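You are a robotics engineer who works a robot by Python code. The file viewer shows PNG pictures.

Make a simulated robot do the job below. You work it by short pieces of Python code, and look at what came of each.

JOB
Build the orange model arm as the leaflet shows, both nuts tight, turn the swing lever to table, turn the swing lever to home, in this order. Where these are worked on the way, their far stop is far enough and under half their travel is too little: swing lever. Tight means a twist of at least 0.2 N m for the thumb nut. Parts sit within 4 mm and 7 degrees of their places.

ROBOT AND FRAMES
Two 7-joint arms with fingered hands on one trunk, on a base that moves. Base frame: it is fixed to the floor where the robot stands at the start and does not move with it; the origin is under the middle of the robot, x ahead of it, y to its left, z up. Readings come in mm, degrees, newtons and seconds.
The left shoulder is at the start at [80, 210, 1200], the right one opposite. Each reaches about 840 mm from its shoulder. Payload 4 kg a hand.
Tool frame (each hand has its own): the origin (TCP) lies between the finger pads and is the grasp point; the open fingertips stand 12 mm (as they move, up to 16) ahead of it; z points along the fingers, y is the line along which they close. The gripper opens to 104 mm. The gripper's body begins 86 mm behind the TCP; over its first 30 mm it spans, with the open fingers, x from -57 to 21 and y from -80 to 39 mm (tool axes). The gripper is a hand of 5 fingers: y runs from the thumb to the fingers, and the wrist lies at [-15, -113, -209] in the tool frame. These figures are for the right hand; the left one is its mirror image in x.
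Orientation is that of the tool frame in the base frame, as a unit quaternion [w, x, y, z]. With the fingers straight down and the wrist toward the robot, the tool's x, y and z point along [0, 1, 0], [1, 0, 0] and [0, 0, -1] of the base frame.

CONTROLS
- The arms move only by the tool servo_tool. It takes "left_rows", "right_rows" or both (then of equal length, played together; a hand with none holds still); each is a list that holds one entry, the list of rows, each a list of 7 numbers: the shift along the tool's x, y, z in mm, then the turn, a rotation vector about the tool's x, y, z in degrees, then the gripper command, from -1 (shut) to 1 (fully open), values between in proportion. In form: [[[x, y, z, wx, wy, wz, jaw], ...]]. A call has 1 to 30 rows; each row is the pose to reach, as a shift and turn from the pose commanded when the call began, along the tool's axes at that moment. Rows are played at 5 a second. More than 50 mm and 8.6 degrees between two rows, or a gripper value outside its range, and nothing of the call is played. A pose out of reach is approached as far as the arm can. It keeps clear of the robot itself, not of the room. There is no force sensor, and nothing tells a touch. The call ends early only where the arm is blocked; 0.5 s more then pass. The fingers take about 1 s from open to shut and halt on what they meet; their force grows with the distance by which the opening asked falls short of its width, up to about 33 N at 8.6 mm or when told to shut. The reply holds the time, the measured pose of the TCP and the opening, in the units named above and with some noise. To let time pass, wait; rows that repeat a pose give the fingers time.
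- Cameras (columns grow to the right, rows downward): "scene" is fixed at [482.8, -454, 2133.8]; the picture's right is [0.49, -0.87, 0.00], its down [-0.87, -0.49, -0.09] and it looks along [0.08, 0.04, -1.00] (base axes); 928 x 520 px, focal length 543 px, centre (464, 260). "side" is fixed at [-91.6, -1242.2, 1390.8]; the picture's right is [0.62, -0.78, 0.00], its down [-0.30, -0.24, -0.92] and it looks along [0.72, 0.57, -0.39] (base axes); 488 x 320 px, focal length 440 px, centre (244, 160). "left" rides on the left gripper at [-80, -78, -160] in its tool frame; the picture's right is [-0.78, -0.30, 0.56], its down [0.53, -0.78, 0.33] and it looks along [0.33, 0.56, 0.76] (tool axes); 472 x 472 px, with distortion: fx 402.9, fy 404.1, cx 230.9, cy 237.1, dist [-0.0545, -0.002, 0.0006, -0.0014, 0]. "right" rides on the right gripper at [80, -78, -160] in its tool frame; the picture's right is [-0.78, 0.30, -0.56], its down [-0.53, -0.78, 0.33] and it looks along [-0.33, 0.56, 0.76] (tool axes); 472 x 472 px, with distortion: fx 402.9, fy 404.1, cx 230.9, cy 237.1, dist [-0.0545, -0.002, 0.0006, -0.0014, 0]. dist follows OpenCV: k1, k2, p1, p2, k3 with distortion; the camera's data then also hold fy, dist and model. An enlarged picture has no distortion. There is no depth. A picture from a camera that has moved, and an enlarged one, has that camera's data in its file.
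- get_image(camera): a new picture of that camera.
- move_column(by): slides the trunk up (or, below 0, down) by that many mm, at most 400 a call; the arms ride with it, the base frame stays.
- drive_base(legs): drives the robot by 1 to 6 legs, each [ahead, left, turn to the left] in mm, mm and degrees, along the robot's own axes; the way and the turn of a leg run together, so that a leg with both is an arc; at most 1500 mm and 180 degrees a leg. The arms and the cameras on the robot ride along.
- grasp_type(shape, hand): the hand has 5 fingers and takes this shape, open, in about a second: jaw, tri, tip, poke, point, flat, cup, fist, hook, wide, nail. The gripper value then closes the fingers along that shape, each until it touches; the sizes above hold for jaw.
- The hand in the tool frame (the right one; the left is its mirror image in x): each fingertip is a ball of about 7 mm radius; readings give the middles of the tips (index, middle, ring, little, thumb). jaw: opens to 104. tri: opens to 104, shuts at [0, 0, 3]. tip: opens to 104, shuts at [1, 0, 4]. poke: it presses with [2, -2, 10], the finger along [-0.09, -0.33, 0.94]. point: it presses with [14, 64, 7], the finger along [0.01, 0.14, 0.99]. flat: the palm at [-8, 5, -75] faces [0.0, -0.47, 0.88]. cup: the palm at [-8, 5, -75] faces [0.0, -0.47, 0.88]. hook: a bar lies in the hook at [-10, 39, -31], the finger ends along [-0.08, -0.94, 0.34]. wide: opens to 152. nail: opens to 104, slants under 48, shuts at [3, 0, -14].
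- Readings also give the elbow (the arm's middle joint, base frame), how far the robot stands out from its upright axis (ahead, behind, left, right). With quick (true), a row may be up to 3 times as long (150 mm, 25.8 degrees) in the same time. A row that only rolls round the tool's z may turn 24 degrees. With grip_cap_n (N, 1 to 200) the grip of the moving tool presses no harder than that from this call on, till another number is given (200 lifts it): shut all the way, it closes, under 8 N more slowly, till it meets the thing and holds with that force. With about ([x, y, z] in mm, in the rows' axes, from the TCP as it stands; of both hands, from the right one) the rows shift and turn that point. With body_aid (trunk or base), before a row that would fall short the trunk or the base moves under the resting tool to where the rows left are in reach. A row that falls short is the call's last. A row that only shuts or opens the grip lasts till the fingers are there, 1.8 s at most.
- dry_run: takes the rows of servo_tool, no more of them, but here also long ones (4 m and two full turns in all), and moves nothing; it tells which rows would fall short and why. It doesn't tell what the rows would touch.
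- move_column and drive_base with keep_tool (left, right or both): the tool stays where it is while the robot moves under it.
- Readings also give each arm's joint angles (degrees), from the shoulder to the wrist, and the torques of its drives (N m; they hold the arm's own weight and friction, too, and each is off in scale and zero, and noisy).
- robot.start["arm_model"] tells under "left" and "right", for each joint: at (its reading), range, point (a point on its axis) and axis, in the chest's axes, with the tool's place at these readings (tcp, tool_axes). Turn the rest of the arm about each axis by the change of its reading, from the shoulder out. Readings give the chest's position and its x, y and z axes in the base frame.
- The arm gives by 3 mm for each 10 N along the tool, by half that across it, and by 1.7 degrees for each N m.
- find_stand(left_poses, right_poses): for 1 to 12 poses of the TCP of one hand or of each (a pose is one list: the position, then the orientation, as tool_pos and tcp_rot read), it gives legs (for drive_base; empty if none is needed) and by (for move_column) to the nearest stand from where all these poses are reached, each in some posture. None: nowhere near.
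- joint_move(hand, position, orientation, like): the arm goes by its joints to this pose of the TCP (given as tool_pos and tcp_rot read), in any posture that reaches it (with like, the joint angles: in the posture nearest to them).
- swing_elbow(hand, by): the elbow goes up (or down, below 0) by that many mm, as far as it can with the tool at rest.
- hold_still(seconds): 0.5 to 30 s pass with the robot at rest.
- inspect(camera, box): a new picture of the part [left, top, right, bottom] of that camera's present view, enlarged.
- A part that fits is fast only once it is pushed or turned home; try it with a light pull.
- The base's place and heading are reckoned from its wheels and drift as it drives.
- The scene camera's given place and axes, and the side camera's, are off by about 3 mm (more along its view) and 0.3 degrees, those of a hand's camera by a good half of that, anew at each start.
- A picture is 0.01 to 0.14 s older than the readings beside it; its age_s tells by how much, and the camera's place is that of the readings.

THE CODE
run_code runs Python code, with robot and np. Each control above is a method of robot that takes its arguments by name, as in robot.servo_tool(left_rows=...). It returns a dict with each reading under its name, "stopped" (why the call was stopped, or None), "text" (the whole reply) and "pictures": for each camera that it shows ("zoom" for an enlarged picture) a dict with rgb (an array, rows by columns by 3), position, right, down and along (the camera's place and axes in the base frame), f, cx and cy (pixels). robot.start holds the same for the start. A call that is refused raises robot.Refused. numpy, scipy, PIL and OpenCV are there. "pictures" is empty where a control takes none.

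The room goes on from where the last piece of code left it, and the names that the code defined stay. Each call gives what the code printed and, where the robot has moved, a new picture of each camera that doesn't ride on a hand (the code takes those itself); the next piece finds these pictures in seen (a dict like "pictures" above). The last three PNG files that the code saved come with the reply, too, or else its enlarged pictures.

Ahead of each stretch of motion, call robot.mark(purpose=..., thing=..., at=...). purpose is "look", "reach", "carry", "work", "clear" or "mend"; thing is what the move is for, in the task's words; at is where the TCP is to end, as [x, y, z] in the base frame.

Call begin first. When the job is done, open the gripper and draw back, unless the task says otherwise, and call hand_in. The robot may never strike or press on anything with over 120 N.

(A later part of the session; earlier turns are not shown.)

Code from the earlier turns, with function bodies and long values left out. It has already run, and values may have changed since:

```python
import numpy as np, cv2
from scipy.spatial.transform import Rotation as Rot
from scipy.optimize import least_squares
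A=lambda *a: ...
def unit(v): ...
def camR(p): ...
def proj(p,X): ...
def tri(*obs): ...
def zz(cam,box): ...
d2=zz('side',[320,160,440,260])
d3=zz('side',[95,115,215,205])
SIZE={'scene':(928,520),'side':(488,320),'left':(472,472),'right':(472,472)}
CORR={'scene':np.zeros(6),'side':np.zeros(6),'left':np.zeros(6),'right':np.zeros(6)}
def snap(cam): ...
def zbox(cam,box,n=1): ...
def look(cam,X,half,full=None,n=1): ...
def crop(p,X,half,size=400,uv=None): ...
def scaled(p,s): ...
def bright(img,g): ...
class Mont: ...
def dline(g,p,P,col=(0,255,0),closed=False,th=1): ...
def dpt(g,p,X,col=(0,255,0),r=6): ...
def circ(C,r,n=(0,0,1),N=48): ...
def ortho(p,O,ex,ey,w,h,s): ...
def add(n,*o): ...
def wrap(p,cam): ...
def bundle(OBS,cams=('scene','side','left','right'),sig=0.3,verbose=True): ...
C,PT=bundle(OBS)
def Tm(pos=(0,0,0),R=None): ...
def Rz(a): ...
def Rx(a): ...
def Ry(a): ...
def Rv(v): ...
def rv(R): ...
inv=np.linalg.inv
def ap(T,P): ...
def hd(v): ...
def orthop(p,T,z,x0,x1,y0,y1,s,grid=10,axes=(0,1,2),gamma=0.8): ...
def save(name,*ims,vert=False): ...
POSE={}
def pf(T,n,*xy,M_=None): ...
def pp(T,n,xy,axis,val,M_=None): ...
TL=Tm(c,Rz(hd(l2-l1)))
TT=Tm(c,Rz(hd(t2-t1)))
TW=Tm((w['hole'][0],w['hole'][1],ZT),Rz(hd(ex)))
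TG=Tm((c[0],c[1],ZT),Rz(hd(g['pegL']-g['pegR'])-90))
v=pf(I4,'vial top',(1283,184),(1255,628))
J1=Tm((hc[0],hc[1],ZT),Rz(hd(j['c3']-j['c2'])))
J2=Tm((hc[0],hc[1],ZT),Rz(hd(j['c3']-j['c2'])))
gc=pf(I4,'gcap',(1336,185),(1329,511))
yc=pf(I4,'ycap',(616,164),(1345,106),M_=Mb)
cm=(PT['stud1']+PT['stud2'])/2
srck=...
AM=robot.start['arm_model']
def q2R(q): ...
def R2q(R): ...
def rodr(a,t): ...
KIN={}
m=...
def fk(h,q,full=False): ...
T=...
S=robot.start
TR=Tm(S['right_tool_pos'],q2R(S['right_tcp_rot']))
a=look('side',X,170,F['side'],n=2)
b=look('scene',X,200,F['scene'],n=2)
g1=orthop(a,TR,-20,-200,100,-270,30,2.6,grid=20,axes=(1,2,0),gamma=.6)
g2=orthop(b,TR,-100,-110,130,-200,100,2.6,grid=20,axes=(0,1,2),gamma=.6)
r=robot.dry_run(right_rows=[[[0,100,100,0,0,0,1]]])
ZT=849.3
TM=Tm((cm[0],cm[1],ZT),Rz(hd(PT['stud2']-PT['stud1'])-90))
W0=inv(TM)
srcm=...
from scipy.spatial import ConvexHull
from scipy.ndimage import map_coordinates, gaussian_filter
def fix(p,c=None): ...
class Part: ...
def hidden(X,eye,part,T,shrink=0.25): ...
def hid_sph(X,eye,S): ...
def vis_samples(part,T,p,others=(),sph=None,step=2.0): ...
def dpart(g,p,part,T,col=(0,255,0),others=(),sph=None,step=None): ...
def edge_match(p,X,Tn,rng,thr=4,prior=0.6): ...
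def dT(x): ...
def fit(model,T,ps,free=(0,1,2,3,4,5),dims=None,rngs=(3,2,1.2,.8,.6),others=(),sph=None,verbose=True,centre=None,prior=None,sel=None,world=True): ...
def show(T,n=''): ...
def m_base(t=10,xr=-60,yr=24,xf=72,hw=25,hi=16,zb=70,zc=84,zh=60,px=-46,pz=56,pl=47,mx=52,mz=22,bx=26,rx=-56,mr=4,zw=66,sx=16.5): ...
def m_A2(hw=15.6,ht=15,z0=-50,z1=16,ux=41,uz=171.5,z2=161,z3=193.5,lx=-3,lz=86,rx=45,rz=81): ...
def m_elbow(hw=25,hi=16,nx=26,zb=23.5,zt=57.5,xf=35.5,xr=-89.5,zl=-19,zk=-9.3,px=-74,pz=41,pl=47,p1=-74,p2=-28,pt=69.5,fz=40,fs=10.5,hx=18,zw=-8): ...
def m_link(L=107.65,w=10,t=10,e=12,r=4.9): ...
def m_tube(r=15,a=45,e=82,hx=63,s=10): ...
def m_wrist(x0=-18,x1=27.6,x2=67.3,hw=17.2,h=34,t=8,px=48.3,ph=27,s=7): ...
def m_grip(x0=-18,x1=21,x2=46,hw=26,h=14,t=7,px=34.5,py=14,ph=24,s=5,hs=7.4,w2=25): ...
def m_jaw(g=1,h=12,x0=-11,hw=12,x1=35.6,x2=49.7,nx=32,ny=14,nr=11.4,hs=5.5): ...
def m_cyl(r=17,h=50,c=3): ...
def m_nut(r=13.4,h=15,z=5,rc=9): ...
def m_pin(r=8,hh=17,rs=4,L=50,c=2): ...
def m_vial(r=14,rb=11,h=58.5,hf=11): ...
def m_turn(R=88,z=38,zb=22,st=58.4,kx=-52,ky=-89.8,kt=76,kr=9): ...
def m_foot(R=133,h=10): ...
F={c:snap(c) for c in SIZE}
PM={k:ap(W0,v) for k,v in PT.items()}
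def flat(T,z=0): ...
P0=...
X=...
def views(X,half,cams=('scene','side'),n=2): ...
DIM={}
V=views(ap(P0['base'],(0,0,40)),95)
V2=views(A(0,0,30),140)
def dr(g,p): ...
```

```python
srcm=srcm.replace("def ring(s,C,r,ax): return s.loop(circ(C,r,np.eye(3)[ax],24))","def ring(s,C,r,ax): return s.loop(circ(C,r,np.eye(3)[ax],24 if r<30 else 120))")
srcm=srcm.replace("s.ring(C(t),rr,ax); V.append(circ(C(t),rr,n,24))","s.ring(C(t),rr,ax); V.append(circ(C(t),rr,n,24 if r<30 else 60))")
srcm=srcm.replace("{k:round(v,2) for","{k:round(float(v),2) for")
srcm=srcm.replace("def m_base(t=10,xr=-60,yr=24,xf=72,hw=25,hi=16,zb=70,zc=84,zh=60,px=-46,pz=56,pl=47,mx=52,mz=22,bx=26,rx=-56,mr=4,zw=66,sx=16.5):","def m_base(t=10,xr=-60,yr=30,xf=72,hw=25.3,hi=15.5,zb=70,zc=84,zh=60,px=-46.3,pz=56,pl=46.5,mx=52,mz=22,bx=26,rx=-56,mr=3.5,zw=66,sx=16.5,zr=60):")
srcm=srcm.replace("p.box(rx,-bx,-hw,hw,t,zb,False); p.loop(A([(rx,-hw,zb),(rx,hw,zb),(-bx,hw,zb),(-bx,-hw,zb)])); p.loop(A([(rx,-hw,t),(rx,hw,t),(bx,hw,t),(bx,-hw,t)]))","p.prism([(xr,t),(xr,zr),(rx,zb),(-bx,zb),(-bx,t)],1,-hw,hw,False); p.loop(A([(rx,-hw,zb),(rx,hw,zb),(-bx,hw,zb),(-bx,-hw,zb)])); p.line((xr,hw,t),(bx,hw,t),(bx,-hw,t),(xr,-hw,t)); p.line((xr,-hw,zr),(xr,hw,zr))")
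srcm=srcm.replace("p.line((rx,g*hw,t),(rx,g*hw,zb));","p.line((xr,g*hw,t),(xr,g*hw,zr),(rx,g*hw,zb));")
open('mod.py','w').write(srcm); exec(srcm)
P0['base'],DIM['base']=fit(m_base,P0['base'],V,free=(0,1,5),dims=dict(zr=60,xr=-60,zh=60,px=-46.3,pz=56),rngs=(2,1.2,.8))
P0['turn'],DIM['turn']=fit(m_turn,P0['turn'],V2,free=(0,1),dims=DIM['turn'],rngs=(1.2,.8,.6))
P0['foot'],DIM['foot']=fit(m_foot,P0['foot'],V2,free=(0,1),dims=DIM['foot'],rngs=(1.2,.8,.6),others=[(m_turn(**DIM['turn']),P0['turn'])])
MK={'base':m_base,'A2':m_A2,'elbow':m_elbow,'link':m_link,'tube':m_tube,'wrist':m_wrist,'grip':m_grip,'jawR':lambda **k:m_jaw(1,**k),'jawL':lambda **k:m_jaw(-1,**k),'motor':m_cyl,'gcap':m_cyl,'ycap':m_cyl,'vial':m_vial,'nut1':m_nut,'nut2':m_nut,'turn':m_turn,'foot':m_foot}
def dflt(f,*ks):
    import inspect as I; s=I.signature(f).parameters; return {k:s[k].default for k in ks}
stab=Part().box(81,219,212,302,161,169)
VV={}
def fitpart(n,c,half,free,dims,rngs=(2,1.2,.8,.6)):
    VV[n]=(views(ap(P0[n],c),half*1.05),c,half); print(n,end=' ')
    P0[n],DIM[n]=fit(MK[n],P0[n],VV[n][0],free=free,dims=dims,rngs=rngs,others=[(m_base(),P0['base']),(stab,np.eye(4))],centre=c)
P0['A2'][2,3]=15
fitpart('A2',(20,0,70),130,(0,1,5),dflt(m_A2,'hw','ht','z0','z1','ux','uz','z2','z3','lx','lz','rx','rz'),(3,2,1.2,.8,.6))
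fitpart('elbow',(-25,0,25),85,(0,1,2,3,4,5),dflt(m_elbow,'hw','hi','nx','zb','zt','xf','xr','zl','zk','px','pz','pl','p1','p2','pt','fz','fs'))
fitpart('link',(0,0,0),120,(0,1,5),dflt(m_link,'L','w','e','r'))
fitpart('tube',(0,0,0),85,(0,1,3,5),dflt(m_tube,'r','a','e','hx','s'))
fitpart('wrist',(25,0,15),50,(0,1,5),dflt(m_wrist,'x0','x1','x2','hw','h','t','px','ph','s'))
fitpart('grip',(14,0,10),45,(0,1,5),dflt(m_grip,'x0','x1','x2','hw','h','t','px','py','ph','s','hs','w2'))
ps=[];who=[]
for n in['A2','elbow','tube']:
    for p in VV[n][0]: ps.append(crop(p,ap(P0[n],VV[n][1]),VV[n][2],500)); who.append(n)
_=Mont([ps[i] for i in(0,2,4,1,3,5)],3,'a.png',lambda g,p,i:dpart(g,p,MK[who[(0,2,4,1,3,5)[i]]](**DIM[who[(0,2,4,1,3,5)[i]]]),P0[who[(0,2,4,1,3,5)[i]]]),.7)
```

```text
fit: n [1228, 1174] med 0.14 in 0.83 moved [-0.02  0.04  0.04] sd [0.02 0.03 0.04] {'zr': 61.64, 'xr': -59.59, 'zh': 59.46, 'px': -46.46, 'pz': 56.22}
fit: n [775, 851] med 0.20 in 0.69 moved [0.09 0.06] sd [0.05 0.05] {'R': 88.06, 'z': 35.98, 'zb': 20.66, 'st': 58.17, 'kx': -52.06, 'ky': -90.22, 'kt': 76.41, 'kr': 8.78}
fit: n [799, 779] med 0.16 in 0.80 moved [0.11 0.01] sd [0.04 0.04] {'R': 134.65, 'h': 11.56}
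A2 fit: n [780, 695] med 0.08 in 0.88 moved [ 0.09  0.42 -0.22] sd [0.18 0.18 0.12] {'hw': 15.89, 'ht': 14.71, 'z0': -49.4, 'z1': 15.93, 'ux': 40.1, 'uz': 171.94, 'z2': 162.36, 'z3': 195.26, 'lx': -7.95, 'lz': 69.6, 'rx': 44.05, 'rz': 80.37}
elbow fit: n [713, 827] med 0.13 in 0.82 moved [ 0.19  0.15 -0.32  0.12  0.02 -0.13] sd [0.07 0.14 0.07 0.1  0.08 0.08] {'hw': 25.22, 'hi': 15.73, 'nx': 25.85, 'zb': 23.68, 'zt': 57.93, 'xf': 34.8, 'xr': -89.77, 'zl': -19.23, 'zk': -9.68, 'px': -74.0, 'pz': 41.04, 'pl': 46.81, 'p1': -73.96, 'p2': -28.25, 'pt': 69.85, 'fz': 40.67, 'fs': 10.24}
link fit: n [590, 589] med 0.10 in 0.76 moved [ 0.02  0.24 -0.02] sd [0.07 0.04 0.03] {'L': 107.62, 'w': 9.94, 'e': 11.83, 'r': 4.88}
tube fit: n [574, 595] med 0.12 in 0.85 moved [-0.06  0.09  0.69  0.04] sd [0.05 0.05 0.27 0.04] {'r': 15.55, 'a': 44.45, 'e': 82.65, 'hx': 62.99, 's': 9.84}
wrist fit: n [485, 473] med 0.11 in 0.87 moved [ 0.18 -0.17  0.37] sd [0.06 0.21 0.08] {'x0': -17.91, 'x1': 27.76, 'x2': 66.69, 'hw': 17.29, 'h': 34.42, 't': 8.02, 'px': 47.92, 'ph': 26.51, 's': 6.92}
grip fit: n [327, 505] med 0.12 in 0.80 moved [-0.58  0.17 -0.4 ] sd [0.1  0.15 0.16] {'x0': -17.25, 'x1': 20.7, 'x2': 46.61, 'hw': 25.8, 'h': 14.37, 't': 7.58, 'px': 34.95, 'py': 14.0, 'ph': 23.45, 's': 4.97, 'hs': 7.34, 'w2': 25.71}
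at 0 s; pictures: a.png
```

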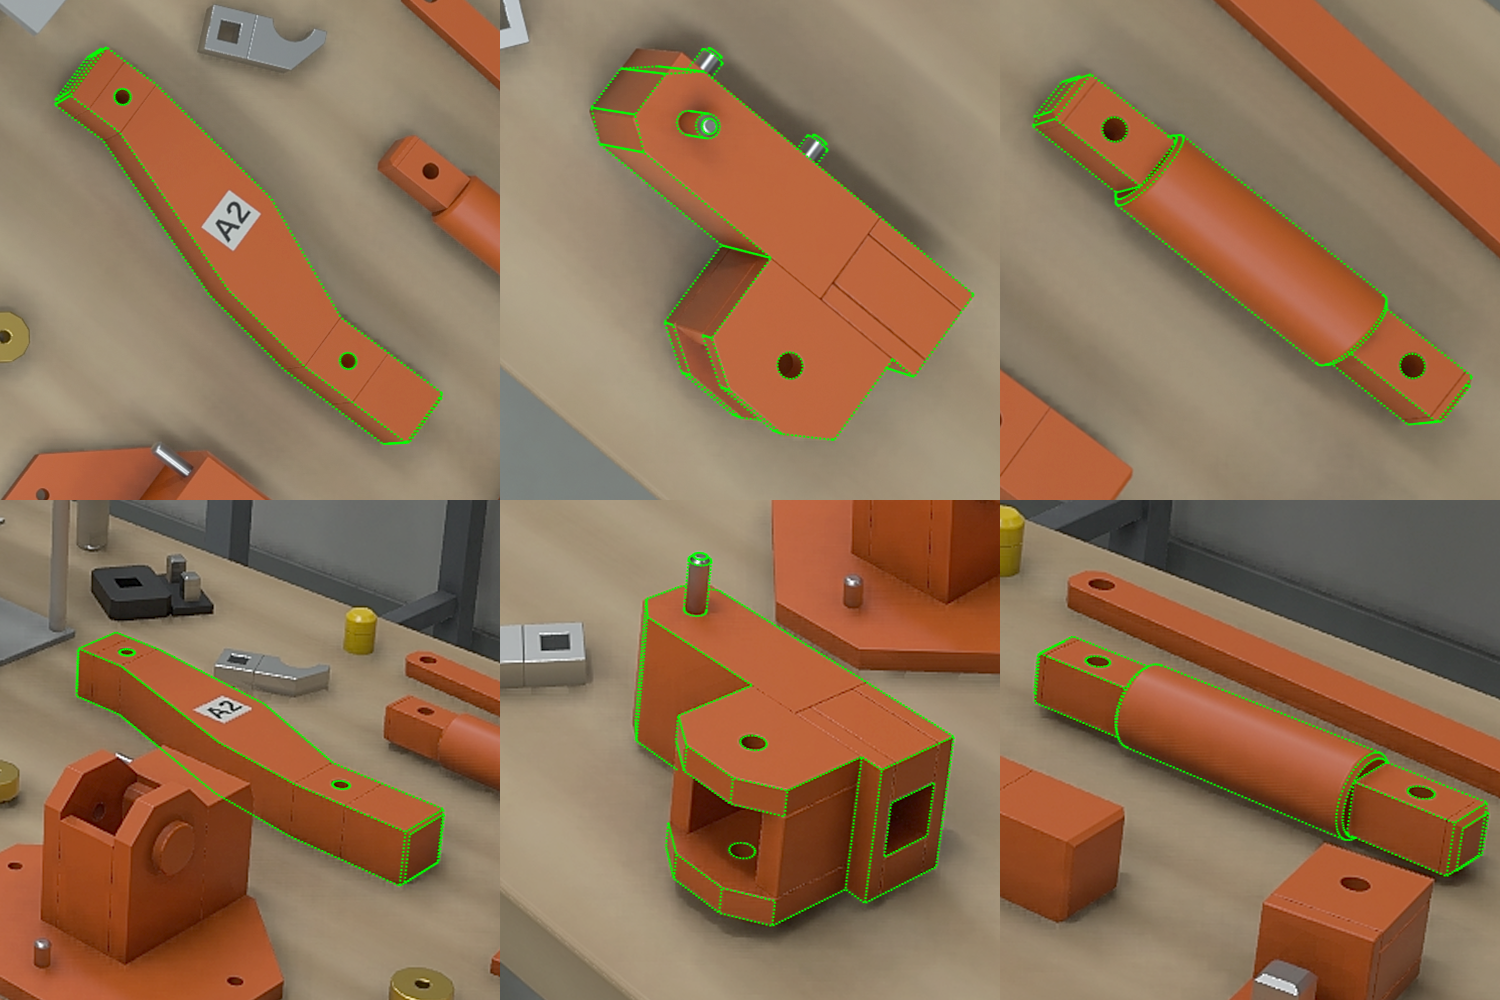

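```python
srcm=srcm.replace("o=[(xf,zb),(xf,zt),(-80,zt),(xr,zt-9),(xr,zb+8),(-80,zb)]","o=[(xf,zb),(xf,zt),(xr,zt),(xr,zb+7.5),(-80,zb)]")
srcm=srcm.replace("def m_turn(R=88,z=38,zb=22,st=58.4,kx=-52,ky=-89.8,kt=76,kr=9)","def m_turn(R=88,z=36,zb=20.6,st=58.2,kx=-52,ky=-90.1,kt=76.3,kr=8.9)").replace("def m_foot(R=133,h=10)","def m_foot(R=134.7,h=11.6)")
open('mod.py','w').write(srcm); exec(srcm)
MK.update({'base':m_base,'A2':m_A2,'elbow':m_elbow,'turn':m_turn,'foot':m_foot})
fitpart('elbow',(-25,0,25),85,(0,1,2,3,4,5),DIM['elbow'],(1,.6))
for n in('jawR','jawL'): fitpart(n,(19,0,6),36,(0,1,5),dflt(m_jaw,'h','x0','hw','x1','x2','nx','ny','nr','hs'))
fitpart('motor',(0,0,25),36,(0,1),dict(r=17,h=50,c=3)); fitpart('gcap',(0,0,14),30,(0,1),dict(r=19,h=29,c=3)); fitpart('ycap',(0,0,12),20,(0,1),dict(r=9,h=25,c=3))
fitpart('vial',(0,0,30),40,(0,1),dflt(m_vial,'r','rb','h','hf'))
for n in('nut1','nut2'):
    VV[n]=(views(ap(P0[n],(0,0,8)),22),(0,0,8),21)
    # facet angle from the outline
    g=ortho(VV[n][0][0],ap(P0[n],(0,0,15.2)),(1,0,0),(0,1,0),16,16,10).astype(float); an=np.radians(np.arange(360)); rr=np.arange(115,145)
    G=np.stack([map_coordinates(g[...,2],[160-.5-np.outer(np.sin(an),rr),160-.5+np.outer(np.cos(an),rr)],order=1)],-1)[...,0]
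    ed=rr[np.abs(np.gradient(G,axis=1)).argmax(1)]; z=((ed-np.convolve(np.r_[ed[-15:],ed,ed[:14]],np.ones(30)/30,'valid')).clip(-3,3)*np.exp(12j*an)).sum(); a0=np.degrees(np.angle(z))/12
    P0[n][:3,:3]=Rz(a0-15); print(n,'corner at',a0)
    fitpart(n,(0,0,8),21,(0,1,5),dflt(m_nut,'r','h','z','rc'),(1,.7,.5))
for n in('blue1','blue2','yel1','yel2'):
    P0[n]=Tm(PM[n]); MK[n]=m_pin; c=(0,0,-18); V_=views(ap(P0[n],c),35,('scene','side','left')); VV[n]=(V_,c,33)
    P0[n],DIM[n]=fit(m_pin,P0[n],V_,free=(0,1,2,3,4),dims=dict(r=8,hh=17,rs=4,c=2),rngs=(1.5,1,.6),others=[(Part().box(-380,-180,95,126,0,25),np.eye(4))]); show(P0[n],n)
ps=[];who=[]
for k in(0,1):
    for n in['grip','jawR','vial','nut1','blue2','yel2']: ps.append(crop(VV[n][0][k],ap(P0[n],VV[n][1]),VV[n][2],260)); who.append(n)
_=Mont(ps,6,'a.png',lambda g,p,i:dpart(g,p,MK[who[i]](**DIM[who[i]]),P0[who[i]]),.7)
X=A(-280,110,30); M=Mont([crop(p,X,110,600) for p in views(X,115)],2,'b.png',gamma=.7)
```

```text
elbow fit: n [765, 834] med 0.12 in 0.82 moved [ 0.02  0.01  0.01 -0.01 -0.01 -0.03] sd [0.06 0.14 0.07 0.09 0.07 0.07] {'hw': 25.19, 'hi': 15.77, 'nx': 25.86, 'zb': 23.64, 'zt': 57.94, 'xf': 34.8, 'xr': -89.79, 'zl': -19.26, 'zk': -9.64, 'px': -74.02, 'pz': 40.97, 'pl': 46.73, 'p1': -73.93, 'p2': -28.32, 'pt': 69.85, 'fz': 40.7, 'fs': 10.25}
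jawR fit: n [213, 214] med 0.15 in 0.85 moved [-0.34 -0.1   0.16] sd [0.14 0.11 0.29] {'h': 12.28, 'x0': -10.74, 'hw': 12.08, 'x1': 35.94, 'x2': 50.63, 'nx': 31.93, 'ny': 13.84, 'nr': 11.33, 'hs': 5.39}
jawL fit: n [220, 232] med 0.11 in 0.88 moved [-0.47  0.01 -0.22] sd [0.11 0.13 0.23] {'h': 11.65, 'x0': -10.75, 'hw': 12.1, 'x1': 35.93, 'x2': 50.38, 'nx': 31.92, 'ny': 13.89, 'nr': 11.51, 'hs': 5.48}
motor fit: n [213, 201] med 0.14 in 0.85 moved [ 0.05 -0.08] sd [0.06 0.08] {'r': 16.86, 'h': 50.75, 'c': 3.16}
gcap fit: n [212, 188] med 0.13 in 0.85 moved [-0.73  0.02] sd [0.09 0.07] {'r': 18.9, 'h': 28.27, 'c': 2.62}
ycap fit: n [125, 114] med 0.15 in 0.83 moved [0.34 0.49] sd [0.08 0.13] {'r': 8.8, 'h': 24.14, 'c': 2.56}
vial fit: n [167, 211] med 0.14 in 0.78 moved [ 0.04 -0.47] sd [0.08 0.11] {'r': 14.47, 'rb': 10.36, 'h': 58.85, 'hf': 12.04}
nut1 corner at -3.9873353162735587
nut1 fit: n [130, 141] med 0.12 in 0.83 moved [-0.06 -0.33 -0.41] sd [0.09 0.11 2.02] {'r': 13.16, 'h': 15.41, 'z': 5.05, 'rc': 7.56}
nut2 corner at 0.32077007356101317
nut2 fit: n [123, 137] med 0.09 in 0.89 moved [ 0.03 -0.19 -0.1 ] sd [0.08 0.11 1.8 ] {'r': 13.5, 'h': 15.02, 'z': 5.13, 'rc': 7.8}
fit: n [106, 121, 114] med 0.22 in 0.75 moved [-0.06  0.19  0.37 -1.2  -0.89] sd [0.18 0.17 0.27 0.44 0.46] {'r': 7.76, 'hh': 16.54, 'rs': 3.8, 'c': 2.16}
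blue1 pos [-354.62  110.94   73.41] ypr [ 0.01 -0.89 -1.2 ]
fit: n [102, 119, 106] med 0.16 in 0.78 moved [-0.05  0.15  0.37 -0.87 -0.38] sd [0.16 0.15 0.24 0.41 0.37] {'r': 7.82, 'hh': 16.62, 'rs': 3.77, 'c': 2.26}
blue2 pos [-304.55  110.7    73.37] ypr [ 0.   -0.38 -0.87]
fit: n [79, 117, 79] med 0.14 in 0.80 moved [-0.12  0.02 -0.   -1.11 -0.69] sd [0.12 0.13 0.2  0.42 0.67] {'r': 7.78, 'hh': 16.55, 'rs': 3.71, 'c': 2.15}
yel1 pos [-254.63  110.54   48.94] ypr [ 0.01 -0.69 -1.11]
fit: n [79, 99, 78] med 0.16 in 0.78 moved [-0.08 -0.1   0.   -0.35 -0.  ] sd [0.12 0.15 0.17 0.74 0.87] {'r': 7.8, 'hh': 16.6, 'rs': 3.71, 'c': 2.14}
yel2 pos [-204.63  110.28   48.95] ypr [ 0.   -0.   -0.35]
at 0 s; pictures: a.png, b.png
```

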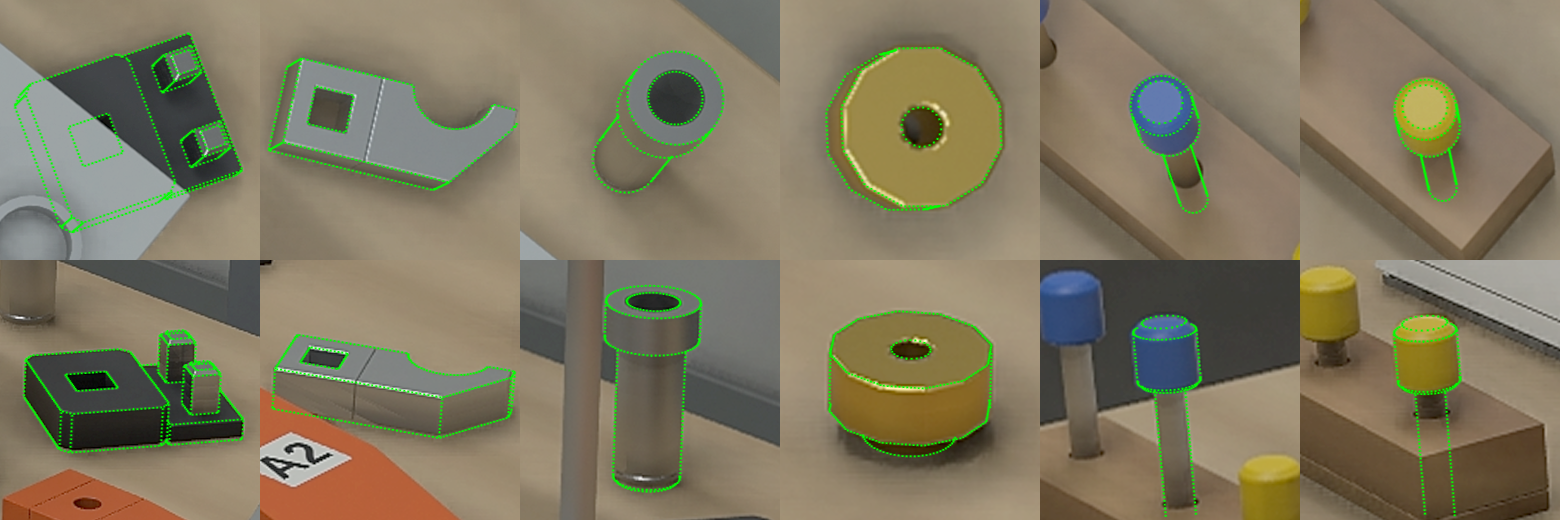

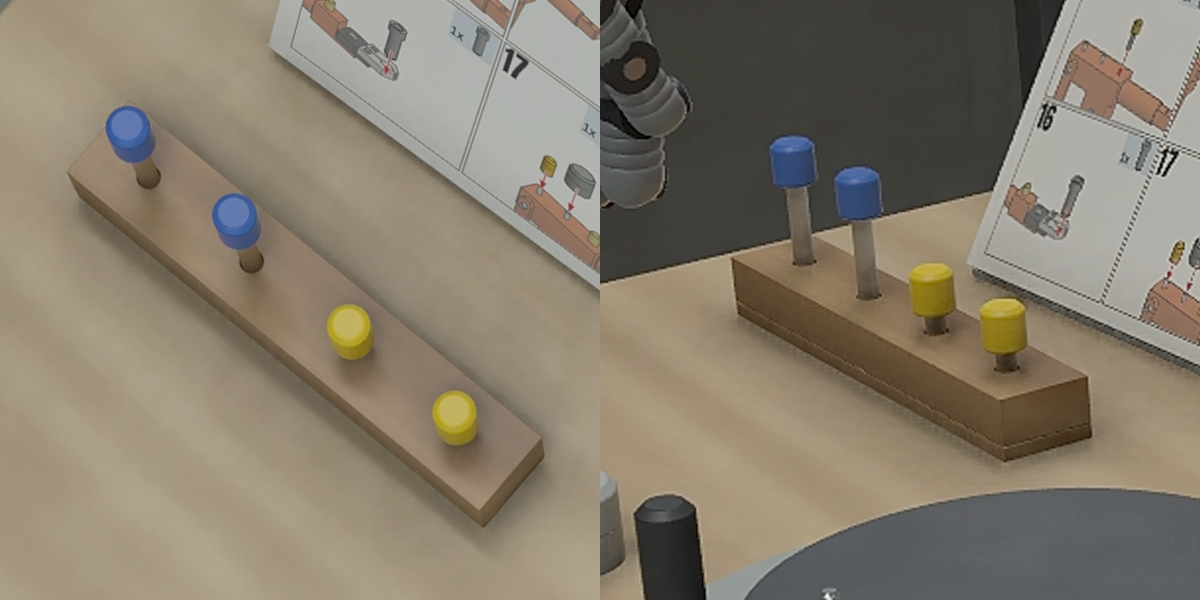

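```python
srcp='''
SG={'left':1,'right':-1}
RT0=np.array([(0,1,0),(0.7986,0,-0.6018),(-0.6018,0,-0.7986)],float).T
LIM=KIN['right']['rng']; LL=np.hypot(20,300); AL=np.degrees(np.arctan2(20,300))
SH={'left':A(77.1,212.2,0),'right':A(77.1,-207.8,.7)}
def wrapd(a): return (a+180)%360-180
def ik(h,Tc,psi=np.arange(0,360,6.)):
    """Tc: tool in chest frame -> joints (n,7), margin to limits (n), elbow (n,3)"""
    s=SG[h]; w=ap(Tc,(15*s,-113.5,-209.25))-SH[h]; d=np.linalg.norm(w)
    if d>2*LL*np.cos(np.radians(AL+1)): return None
    q4=2*np.degrees(np.arccos(d/2/LL))-2*AL; R4=Ry(-q4); wl=unit(A(-20,0,-300)+R4@A(20,0,-300)); u=w/d
    B=np.array([wl,(0,1,0),np.cross(wl,(0,1,0))]).T; y=unit(np.cross((0,0,-1),u)+A(0,1e-6,0)); Cc=np.array([u,-y,np.cross(u,-y)]).T
    R3=Rot.from_rotvec(np.radians(psi)[:,None]*u)*Rot.from_matrix(Cc@B.T)
    import warnings
    with warnings.catch_warnings():
        warnings.simplefilter('ignore')
        e=R3.as_euler('ZYZ',degrees=True); f=((R3*Rot.from_matrix(R4)).inv()*Rot.from_matrix(Tc[:3,:3]@RT0.T)).as_euler('ZYZ',degrees=True)
    Q=[]
    for i in(0,1):
        for j in(0,1):
            Q.append(np.c_[wrapd(s*(e[:,0]+180*i)),-e[:,1]*(1-2*i),wrapd(s*(e[:,2]+180*i)),np.full(len(psi),q4),wrapd(s*(f[:,0]+180*j)),-f[:,1]*(1-2*j),wrapd(s*(f[:,2]+180*j))])
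    Q=np.vstack(Q); E=np.tile(R3.apply(A(-20,0,-300))+SH[h],(4,1))
    return Q,np.minimum(Q-LIM[:,0],LIM[:,1]-Q).min(1),E
def chest_of(x,y,head,z): return Tm((x,y,z-ZT),Rz(90+head))@Tm((2.9,-2.2,0))
def ori(z,y):
    z=unit(z); y=np.asarray(y,float); y=unit(y-z*(y@z)); return np.array([np.cross(y,z),y,z]).T
def down(yaw=0,roll=0,pitch=0): return Rz(yaw)@ori((0,0,-1),(0,1,0))@Ry(roll)@Rx(-pitch)
def chain(pts,rs,n=3):
    o=[]
    for i in range(len(pts)-1):
        for t in np.arange(n)/n: o.append((*(A(pts[i])*(1-t)+A(pts[i+1])*t),rs[i]*(1-t)+rs[i+1]*t))
    o.append((*pts[-1],rs[-1])); return o
MCP=A([(10,30,-72),(-9,31,-75),(-27,29,-73),(-44,22,-80)]); FL=A(80.5,84,79.5,71)
def jaw_tips(w):
    t=w/104; return A([(6,7,4),(-11,7,4),(-27,8,0),(-42,10,-12),(0,-8,3)])*(1-t)+A([(6,59,3),(-11,59,4),(-28,60,0),(-43,57,-19),(0,-60,2)])*t
def hand_sph(h,tips=None,w=104,parts=False):
    """spheres (x,y,z,r) in the tool frame; tips as read"""
    m=A(-SG[h],1,1); tips=jaw_tips(w) if tips is None else A(tips)*m; S=[]; tag=[]
    for i in range(4):
        v=tips[i]-MCP[i]; L=np.linalg.norm(v); v/=L; n=unit(np.cross(v,(1,0,0))); b=np.sqrt(max(((FL[i]+3)/2)**2-(L/2)**2,25))*.8
        c=chain([MCP[i],MCP[i]+v*L*.44+n*b,MCP[i]+v*L*.76+n*b*.7,tips[i]],[9.5,8.5,8,7.3],4); S+=c; tag+=['f%d'%i]*(len(c)-1)+['tip']
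    b=A(4,-48,-98); v=tips[4]-b; n=unit(np.cross((1,0,0),v)); c=chain([b,b+v*.42+n*4,b+v*.77+n*5,tips[4]],[17,13,10.5,8],4); S+=c; tag+=['th']*(len(c)-1)+['tip']
    for x in(-42,-28,-12,5): c=chain([(x,24,-78),(x,-15,-98),(x*.8-3,-50,-115)],[14,16,22]); S+=c; tag+=['palm']*len(c)
    c=chain([(-15,-58,-133),(-15,-88,-175)],[37,37])+chain([(-33,-113.5,-209),(3,-113.5,-209)],[38,38],2); S+=c; tag+=['wrist']*len(c)
    c=chain([(20,-72,-160),(70,-83,-168)],[6,6],5)+[(84,-85,-169,20)]; S+=c; tag+=['cam']*len(c)
    S=A(S); S[:,:3]*=m
    return (S,np.array(tag)) if parts else S
def sph_at(T,S): return np.c_[ap(T,S[:,:3]),S[:,3]]
def clear(S,env):
    """least gap between spheres S (world) and the things in env {name:(part,T)}"""
    out={}
    for n,(p,T) in env.items():
        x=ap(inv(T),S[:,:3]); d=np.min([ (x@E[:,:3].T+E[:,3]).max(1) for E in p.hulls()],0)
        out[n]=d-S[:,3]
    return out
def gaps(h,T,env,tips=None,w=104,lim=15,skip=()):
    S,tag=hand_sph(h,tips,w,True); o=clear(sph_at(T,S),{k:v for k,v in env.items() if k not in skip})
    return {n:(round(float(d.min()),1),str(tag[d.argmin()])) for n,d in o.items() if d.min()<lim}
def m_leaf(): return Part().prism([(194,0),(345,272),(350,268),(360,0)],0,-366,62)
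def m_stab():
    p=Part().box(80,220,211,303,160,176).box(80,220,211,303,0,5)
    for x in(89,211):
        for y in(220,294): p.cyl((x,y),5,2,0,160)
    return p
FIX={'table':(Part().box(-446,647,-167,456,-110,0),np.eye(4)),'leaf':(m_leaf(),np.eye(4)),'stab':(m_stab(),np.eye(4)),'rack':(Part().box(-371,-188,94,126,0,24.5),np.eye(4))}
def env_of(poses): 
    e=dict(FIX); e.update({n:(MOD[n],T) for n,T in poses.items()}); return e
'''
open('plan.py','w').write(srcp); exec(srcp)
for n in('blue1','blue2'): DIM[n]=dict(r=7.9,hh=16.6,rs=3.9,c=2.2,L=52.5)
for n in('yel1','yel2'): DIM[n]=dict(r=7.9,hh=16.6,rs=3.9,c=2.2,L=28.3)
for n in('nut1','nut2'): DIM[n]=dict(r=13.4,h=15.2,z=5,rc=7.8)
MOD={n:MK[n](**DIM[n]) for n in P0}
NOW={n:T.copy() for n,T in P0.items()}
# check ik
S=robot.start; Tc=Tm(S['chest position'],np.array(S['chest axes']).T)
for h in SG:
    Q,mg,E=ik(h,inv(Tc)@Tm(S[h+'_tool_pos'],q2R(S[h+'_tcp_rot'])),np.arange(0,360,.5)); i=np.abs(Q-S[h+'_joint angles']).max(1).argmin(); print(Q[i],S[h+'_joint angles'],i%720*.5,ap(Tc,E[i]))
print('robot in M',ap(W0,(0,0,ZT)),hd(W0[:3,0]))
HS=lambda tilt,g=1: ori((0,np.cos(np.radians(tilt)),-np.sin(np.radians(tilt))),(g,0,0))
KEY={'base pick':Tm((451,93,55),down(2)),'base put':Tm((-17,0,91),down(90)),'nut1 pick':Tm((318,125,12),down(0)),'nut2 pick':Tm((576,131,12),down(0)),
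'nutF 30':Tm((0,66,62),down(30)),'nutF 150':Tm((0,66,62),down(150)),'nutN -30':Tm((0,-66,62),down(-30)),'nutN -120':Tm((0,-66,62),down(-120)),'nutN 45':Tm((0,-66,62),down(45)),
'motor pick':Tm((212,168,38),down(0)),'motor put':Tm((52,0,84),down(0)),'A2 pick':Tm((372,240,15),down(15,-25)),'A2 put':Tm((20,0,182),HS(25)),
'elb pick':Tm((537,-103,35),down(-90)),'elb put':Tm((40,0,276),HS(0)),'link pick':Tm((486,404,12),down(-4,-20)),'link put':Tm((-40,-32,200),HS(20)),'tube pick':Tm((495,331,17),down(0)),'tube put':Tm((121,0,309),down(0)),
'wrist pick':Tm((585,244,20),down(-81)),'wrist put':Tm((189,0,312),down(0)),'grip pick':Tm((196,357,12),down(59)),'vial pick':Tm((117,408,55),down(30)),'ycap pick':Tm((330,410,18),down(0)),'cap put':Tm((-34,0,346),down(0)),'vial put':Tm((299,0,335),down(30))}
def reach(h,T,C):
    r=ik(h,inv(C)@T)
    if r is None: return -99,0
    Q,mg,E=r; ok=(E[:,2]<60)&(E[:,1]*SG[h]>120)
    return (mg[ok].max() if ok.any() else -50),int(((mg>3)&ok).sum())
for st in[(60,-330,0,1350),(100,-280,0,1300),(150,-400,0,1300),(200,-280,0,1300),(-50,-450,-20,1300)]:
    C_=chest_of(*st); print(st,{k:int(reach('right',T,C_)[0]) for k,T in KEY.items()})
```

```text
[ -29.08   84.1     0.     61.78  -18.31 -111.5    16.94] [-28.7, 83.9, -0.7, 62.7, -17.6, -112.2, 17.2] 0.0 [ 339.89   65.67 1148.49]
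[  82.53   63.93  -27.17  103.09   68.27 -114.97   -7.58] [82.8, 63.7, -26.9, 103.8, 68.6, -115.4, -7.3] 334.0 [ 105.59 -470.77 1051.71]
robot in M [-225.06 -691.39    0.  ] 100.45112678202887
(60, -330, 0, 1350) {'base pick': 43, 'base put': 51, 'nut1 pick': 55, 'nut2 pick': 51, 'nutF 30': 51, 'nutF 150': 40, 'nutN -30': 27, 'nutN -120': 10, 'nutN 45': 37, 'motor pick': 57, 'motor put': 39, 'A2 pick': 68, 'A2 put': 4, 'elb pick': 40, 'elb put': 14, 'link pick': -99, 'link put': -50, 'tube pick': 9, 'tube put': 11, 'wrist pick': 25, 'wrist put': 4, 'grip pick': -99, 'vial pick': -99, 'ycap pick': -99, 'cap put': 7, 'vial put': 11}
(100, -280, 0, 1300) {'base pick': 35, 'base put': 43, 'nut1 pick': 37, 'nut2 pick': 40, 'nutF 30': 42, 'nutF 150': 44, 'nutN -30': 4, 'nutN -120': -50, 'nutN 45': 32, 'motor pick': 42, 'motor put': 35, 'A2 pick': 56, 'A2 put': -50, 'elb pick': 23, 'elb put': -50, 'link pick': 33, 'link put': -50, 'tube pick': 52, 'tube put': -4, 'wrist pick': 59, 'wrist put': -1, 'grip pick': 32, 'vial pick': 31, 'ycap pick': 39, 'cap put': -50, 'vial put': 4}
(150, -400, 0, 1300) {'base pick': 44, 'base put': 61, 'nut1 pick': 54, 'nut2 pick': 52, 'nutF 30': 54, 'nutF 150': -99, 'nutN -30': -50, 'nutN -120': -50, 'nutN 45': 48, 'motor pick': 52, 'motor put': 33, 'A2 pick': 59, 'A2 put': -50, 'elb pick': 31, 'elb put': -50, 'link pick': -99, 'link put': -50, 'tube pick': -99, 'tube put': 11, 'wrist pick': 15, 'wrist put': 14, 'grip pick': -99, 'vial pick': -99, 'ycap pick': -99, 'cap put': -50, 'vial put': 23}
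(200, -280, 0, 1300) {'base pick': 27, 'base put': 59, 'nut1 pick': 39, 'nut2 pick': 43, 'nutF 30': 43, 'nutF 150': -50, 'nutN -30': -50, 'nutN -120': -50, 'nutN 45': 38, 'motor pick': 42, 'motor put': 18, 'A2 pick': 56, 'A2 put': -50, 'elb pick': 18, 'elb put': -50, 'link pick': 38, 'link put': -50, 'tube pick': 62, 'tube put': -3, 'wrist pick': 45, 'wrist put': -5, 'grip pick': 26, 'vial pick': 8, 'ycap pick': 38, 'cap put': -50, 'vial put': 3}
(-50, -450, -20, 1300) {'base pick': 37, 'base put': 55, 'nut1 pick': 44, 'nut2 pick': -99, 'nutF 30': 63, 'nutF 150': -99, 'nutN -30': 29, 'nutN -120': -50, 'nutN 45': 50, 'motor pick': 40, 'motor put': 46, 'A2 pick': -99, 'A2 put': 27, 'elb pick': 55, 'elb put': 31, 'link pick': -99, 'link put': -50, 'tube pick': -99, 'tube put': 31, 'wrist pick': -99, 'wrist put': 33, 'grip pick': -99, 'vial pick': -99, 'ycap pick': -99, 'cap put': 23, 'vial put': 36}
at 0 s; pictures: none, as the robot has not moved
```

```python
GOAL={'base':Tm((0,0,36)),'A2':Tm((0,0,95.7)),'elbow':Tm((40,0,267.7)),'motor':Tm((52,0,46)),'nut1':Tm((0,-66,46)),'nut2':Tm((0,66,46))}
env=env_of({'base':GOAL['base'],'turn':P0['turn'],'foot':P0['foot']})
for nm,y in(('near',-66),('far',66)):
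    print(nm)
    for yaw in range(-180,181,30):
        print(yaw,gaps('right',Tm((0,y,64),down(yaw)),env,w=40,lim=8,skip=('rack',)))
import itertools
def search(keys,xs,ys,hs,zs,top=6,K=None):
    K=K or KEY; out=[]
    for st in itertools.product(xs,ys,hs,zs):
        C_=chest_of(*st); m_=[]
        for k in keys:
            h='left' if k.startswith('L ') else 'right'; m_.append(reach(h,K[k],C_)[0])
            if m_[-1]<0: break
        out.append((min(m_),st,m_))
    out.sort(key=lambda t:-t[0])
    for o in out[:top]: print(o[1],np.array(o[2]).astype(int))
search(['nut2 pick','A2 pick','A2 put','elb put','base pick','base put','nutF 30','nutF 150','nutN 45','nutN -30','motor put','elb pick'],(-40,0,40,80),(-330,-370,-410,-450),(-15,0,15),(1250,1300,1350))
```

```text
near
-180 {'base': (-14.0, 'th'), 'turn': (-2.3, 'tip')}
-150 {'base': (-9.0, 'th')}
-120 {'base': (-1.9, 'th')}
-90 {'base': (6.7, 'tip')}
-60 {'base': (3.7, 'f0'), 'turn': (3.9, 'th')}
-30 {'base': (-8.9, 'f0')}
0 {'base': (-11.5, 'f1')}
30 {'base': (-12.2, 'f2')}
60 {'base': (-11.9, 'f2')}
90 {'base': (-10.3, 'f3'), 'turn': (5.8, 'f0')}
120 {'base': (-6.6, 'f3'), 'turn': (3.4, 'f1')}
150 {'base': (-7.1, 'th'), 'turn': (-2.9, 'f2')}
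180 {'base': (-14.0, 'th'), 'turn': (-2.3, 'tip')}
far
-180 {'base': (-11.5, 'f1')}
-150 {'base': (-12.2, 'f2')}
-120 {'base': (-11.9, 'f2')}
-90 {'base': (-5.2, 'tip')}
-60 {'base': (6.7, 'tip')}
-30 {'base': (-7.1, 'th')}
0 {'base': (-14.0, 'th')}
30 {'base': (-9.0, 'th')}
60 {'base': (3.9, 'th')}
90 {'base': (6.7, 'tip')}
120 {'base': (3.7, 'f0')}
150 {'base': (-8.9, 'f0')}
180 {'base': (-11.5, 'f1')}
(0, -330, -15, 1350) [30 50 31 33 51 55 56 32 38 35 39 49]
(-40, -330, -15, 1300) [27 56 31 36 45 49 46 33 27 32 29 50]
(0, -330, -15, 1300) [41 60 26 32 45 52 50 33 30 29 33 44]
(0, -370, 0, 1350) [30 54 26 33 45 53 52 36 34 35 36 49]
(-40, -330, 0, 1350) [26 61 30 30 42 43 42 38 27 34 27 54]
(0, -370, 15, 1350) [34 65 24 29 39 38 41 39 27 33 27 51]
at 0 s; pictures: none, as the robot has not moved
```

```python
def HP(roll,tilt=0): return Rx(-tilt)@ori((0,1,0),(np.cos(np.radians(roll)),0,-np.sin(np.radians(roll))))
KEY.update({'L pin pick':Tm((-304,110,67),down(-45)),'L pin low':Tm((0,-36,96),HP(30)),'L pin low0':Tm((0,-95,96),HP(30)),'L pin hi':Tm((40,-36,268),HP(60)),'L pin hi0':Tm((40,-95,268),HP(60)),'L yel':Tm((58,0,335),down(-45)),'L yel2':Tm((184,0,335),down(-60)),'L lever':Tm((-52,-90,66),down(-60)),'L lever2':Tm((52,-90,66),down(-60))})
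for st in[(0,-340,-10,1330),(0,-370,0,1350),(20,-370,0,1350),(0,-380,-5,1300)]:
    C_=chest_of(*st); print(st,{k:int(reach('left' if k[:2]=='L ' else 'right',T,C_)[0]) for k,T in KEY.items()})
C_=chest_of(0,-370,0,1350)
for roll in(0,30,60,90,120,150,180):
    print(roll,[int(reach('left',Tm(p,HP(roll)),C_)[0]) for p in[(0,-36,96),(0,-95,96),(40,-36,268),(40,-95,268)]],gaps('left',Tm((0,-36,96),HP(roll)),env_of({'base':GOAL['base'],'turn':P0['turn'],'nut1':GOAL['nut1'],'foot':P0['foot']}),w=16))
for k in['A2 put','elb put','link put','L pin low','L pin hi','nutN -30','base put']:
    h='left' if k[:2]=='L ' else 'right'; Q,mg,E=ik(h,inv(C_)@KEY[k]); ok=(E[:,2]<60)&(E[:,1]*SG[h]>120); i=np.where(ok,mg,-99).argmax(); print(k,Q[i].round(),ap(C_,E[i]).round(),i%60*6)
```

```text
(0, -340, -10, 1330) {'base pick': 45, 'base put': 53, 'nut1 pick': 58, 'nut2 pick': 37, 'nutF 30': 52, 'nutF 150': 36, 'nutN -30': 32, 'nutN -120': 9, 'nutN 45': 33, 'motor pick': 59, 'motor put': 35, 'A2 pick': 57, 'A2 put': 26, 'elb pick': 48, 'elb put': 33, 'link pick': -99, 'link put': -1, 'tube pick': -99, 'tube put': 14, 'wrist pick': -99, 'wrist put': 11, 'grip pick': -99, 'vial pick': -99, 'ycap pick': -99, 'cap put': 7, 'vial put': 26, 'L pin pick': 30, 'L pin low': 31, 'L pin low0': 32, 'L pin hi': 17, 'L pin hi0': 19, 'L yel': 19, 'L yel2': 33, 'L lever': 19, 'L lever2': 26}
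(0, -370, 0, 1350) {'base pick': 45, 'base put': 53, 'nut1 pick': 60, 'nut2 pick': 30, 'nutF 30': 52, 'nutF 150': 36, 'nutN -30': 35, 'nutN -120': 25, 'nutN 45': 34, 'motor pick': 58, 'motor put': 36, 'A2 pick': 54, 'A2 put': 26, 'elb pick': 49, 'elb put': 33, 'link pick': -99, 'link put': 5, 'tube pick': -99, 'tube put': 11, 'wrist pick': -99, 'wrist put': 9, 'grip pick': -99, 'vial pick': -99, 'ycap pick': -99, 'cap put': 13, 'vial put': 20, 'L pin pick': 38, 'L pin low': 37, 'L pin low0': 34, 'L pin hi': 22, 'L pin hi0': 22, 'L yel': 31, 'L yel2': 38, 'L lever': 29, 'L lever2': 37}
(20, -370, 0, 1350) {'base pick': 46, 'base put': 55, 'nut1 pick': 60, 'nut2 pick': 37, 'nutF 30': 54, 'nutF 150': 37, 'nutN -30': 33, 'nutN -120': 24, 'nutN 45': 36, 'motor pick': 58, 'motor put': 38, 'A2 pick': 56, 'A2 put': 20, 'elb pick': 48, 'elb put': 27, 'link pick': -99, 'link put': -8, 'tube pick': -99, 'tube put': 13, 'wrist pick': -99, 'wrist put': 9, 'grip pick': -99, 'vial pick': -99, 'ycap pick': -99, 'cap put': 12, 'vial put': 20, 'L pin pick': 38, 'L pin low': 33, 'L pin low0': 30, 'L pin hi': 19, 'L pin hi0': 18, 'L yel': 28, 'L yel2': 38, 'L lever': 29, 'L lever2': 35}
(0, -380, -5, 1300) {'base pick': 44, 'base put': 54, 'nut1 pick': 54, 'nut2 pick': 36, 'nutF 30': 51, 'nutF 150': 33, 'nutN -30': 26, 'nutN -120': 19, 'nutN 45': 31, 'motor pick': 58, 'motor put': 34, 'A2 pick': 56, 'A2 put': 20, 'elb pick': 47, 'elb put': 31, 'link pick': -99, 'link put': -14, 'tube pick': -99, 'tube put': 19, 'wrist pick': -99, 'wrist put': 16, 'grip pick': -99, 'vial pick': -99, 'ycap pick': -99, 'cap put': 8, 'vial put': 27, 'L pin pick': 32, 'L pin low': 33, 'L pin low0': 30, 'L pin hi': 16, 'L pin hi0': 16, 'L yel': 28, 'L yel2': 32, 'L lever': 20, 'L lever2': 28}
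0 [37, 34, 26, 25] {'base': (-0.6, 'tip'), 'turn': (4.8, 'th')}
30 [37, 34, 20, 19] {'base': (-0.6, 'tip'), 'nut1': (3.8, 'f0')}
60 [44, 41, 22, 22] {'base': (-0.6, 'tip'), 'turn': (0.7, 'f0'), 'nut1': (-8.7, 'f0')}
90 [47, 43, 33, 31] {'base': (-0.6, 'tip'), 'turn': (-1.2, 'f0'), 'nut1': (-9.4, 'f0')}
120 [40, 34, 19, 24] {'base': (-5.4, 'f3'), 'turn': (-4.9, 'f2'), 'nut1': (-10.9, 'f2')}
150 [32, 29, 8, 11] {'base': (-10.2, 'f3'), 'turn': (-8.5, 'f3'), 'nut1': (-8.7, 'f3')}
180 [14, 12, 9, 10] {'base': (-1.1, 'f3'), 'turn': (0.8, 'f2'), 'nut1': (3.1, 'tip')}
A2 put [ 46. -28. -94.  89.  82.  89. -17.] [ 125. -402.  235.] 36
elb put [ 37. -32. -82.  94.  59.  82.   1.] [ 131. -429.  247.] 42
link put [  67.  -22. -136.   78.   90.  109.  -11.] [ 125. -341.  218.] 18
L pin low [-69. -29.   0.  99. -87. -34. -15.] [-362. -347.  247.] 0
L pin hi [-78.  -3.   0. 124. -46. -83. -98.] [-245. -298.  202.] 0
nutN -30 [ 40. -27. -81.  98. -62. -80.  71.] [ 135. -411.  236.] 36
base put [ 38.  44. -93.  93.  66. -60. -40.] [ 354. -139.  285.] 306
at 0 s; pictures: none, as the robot has not moved
```

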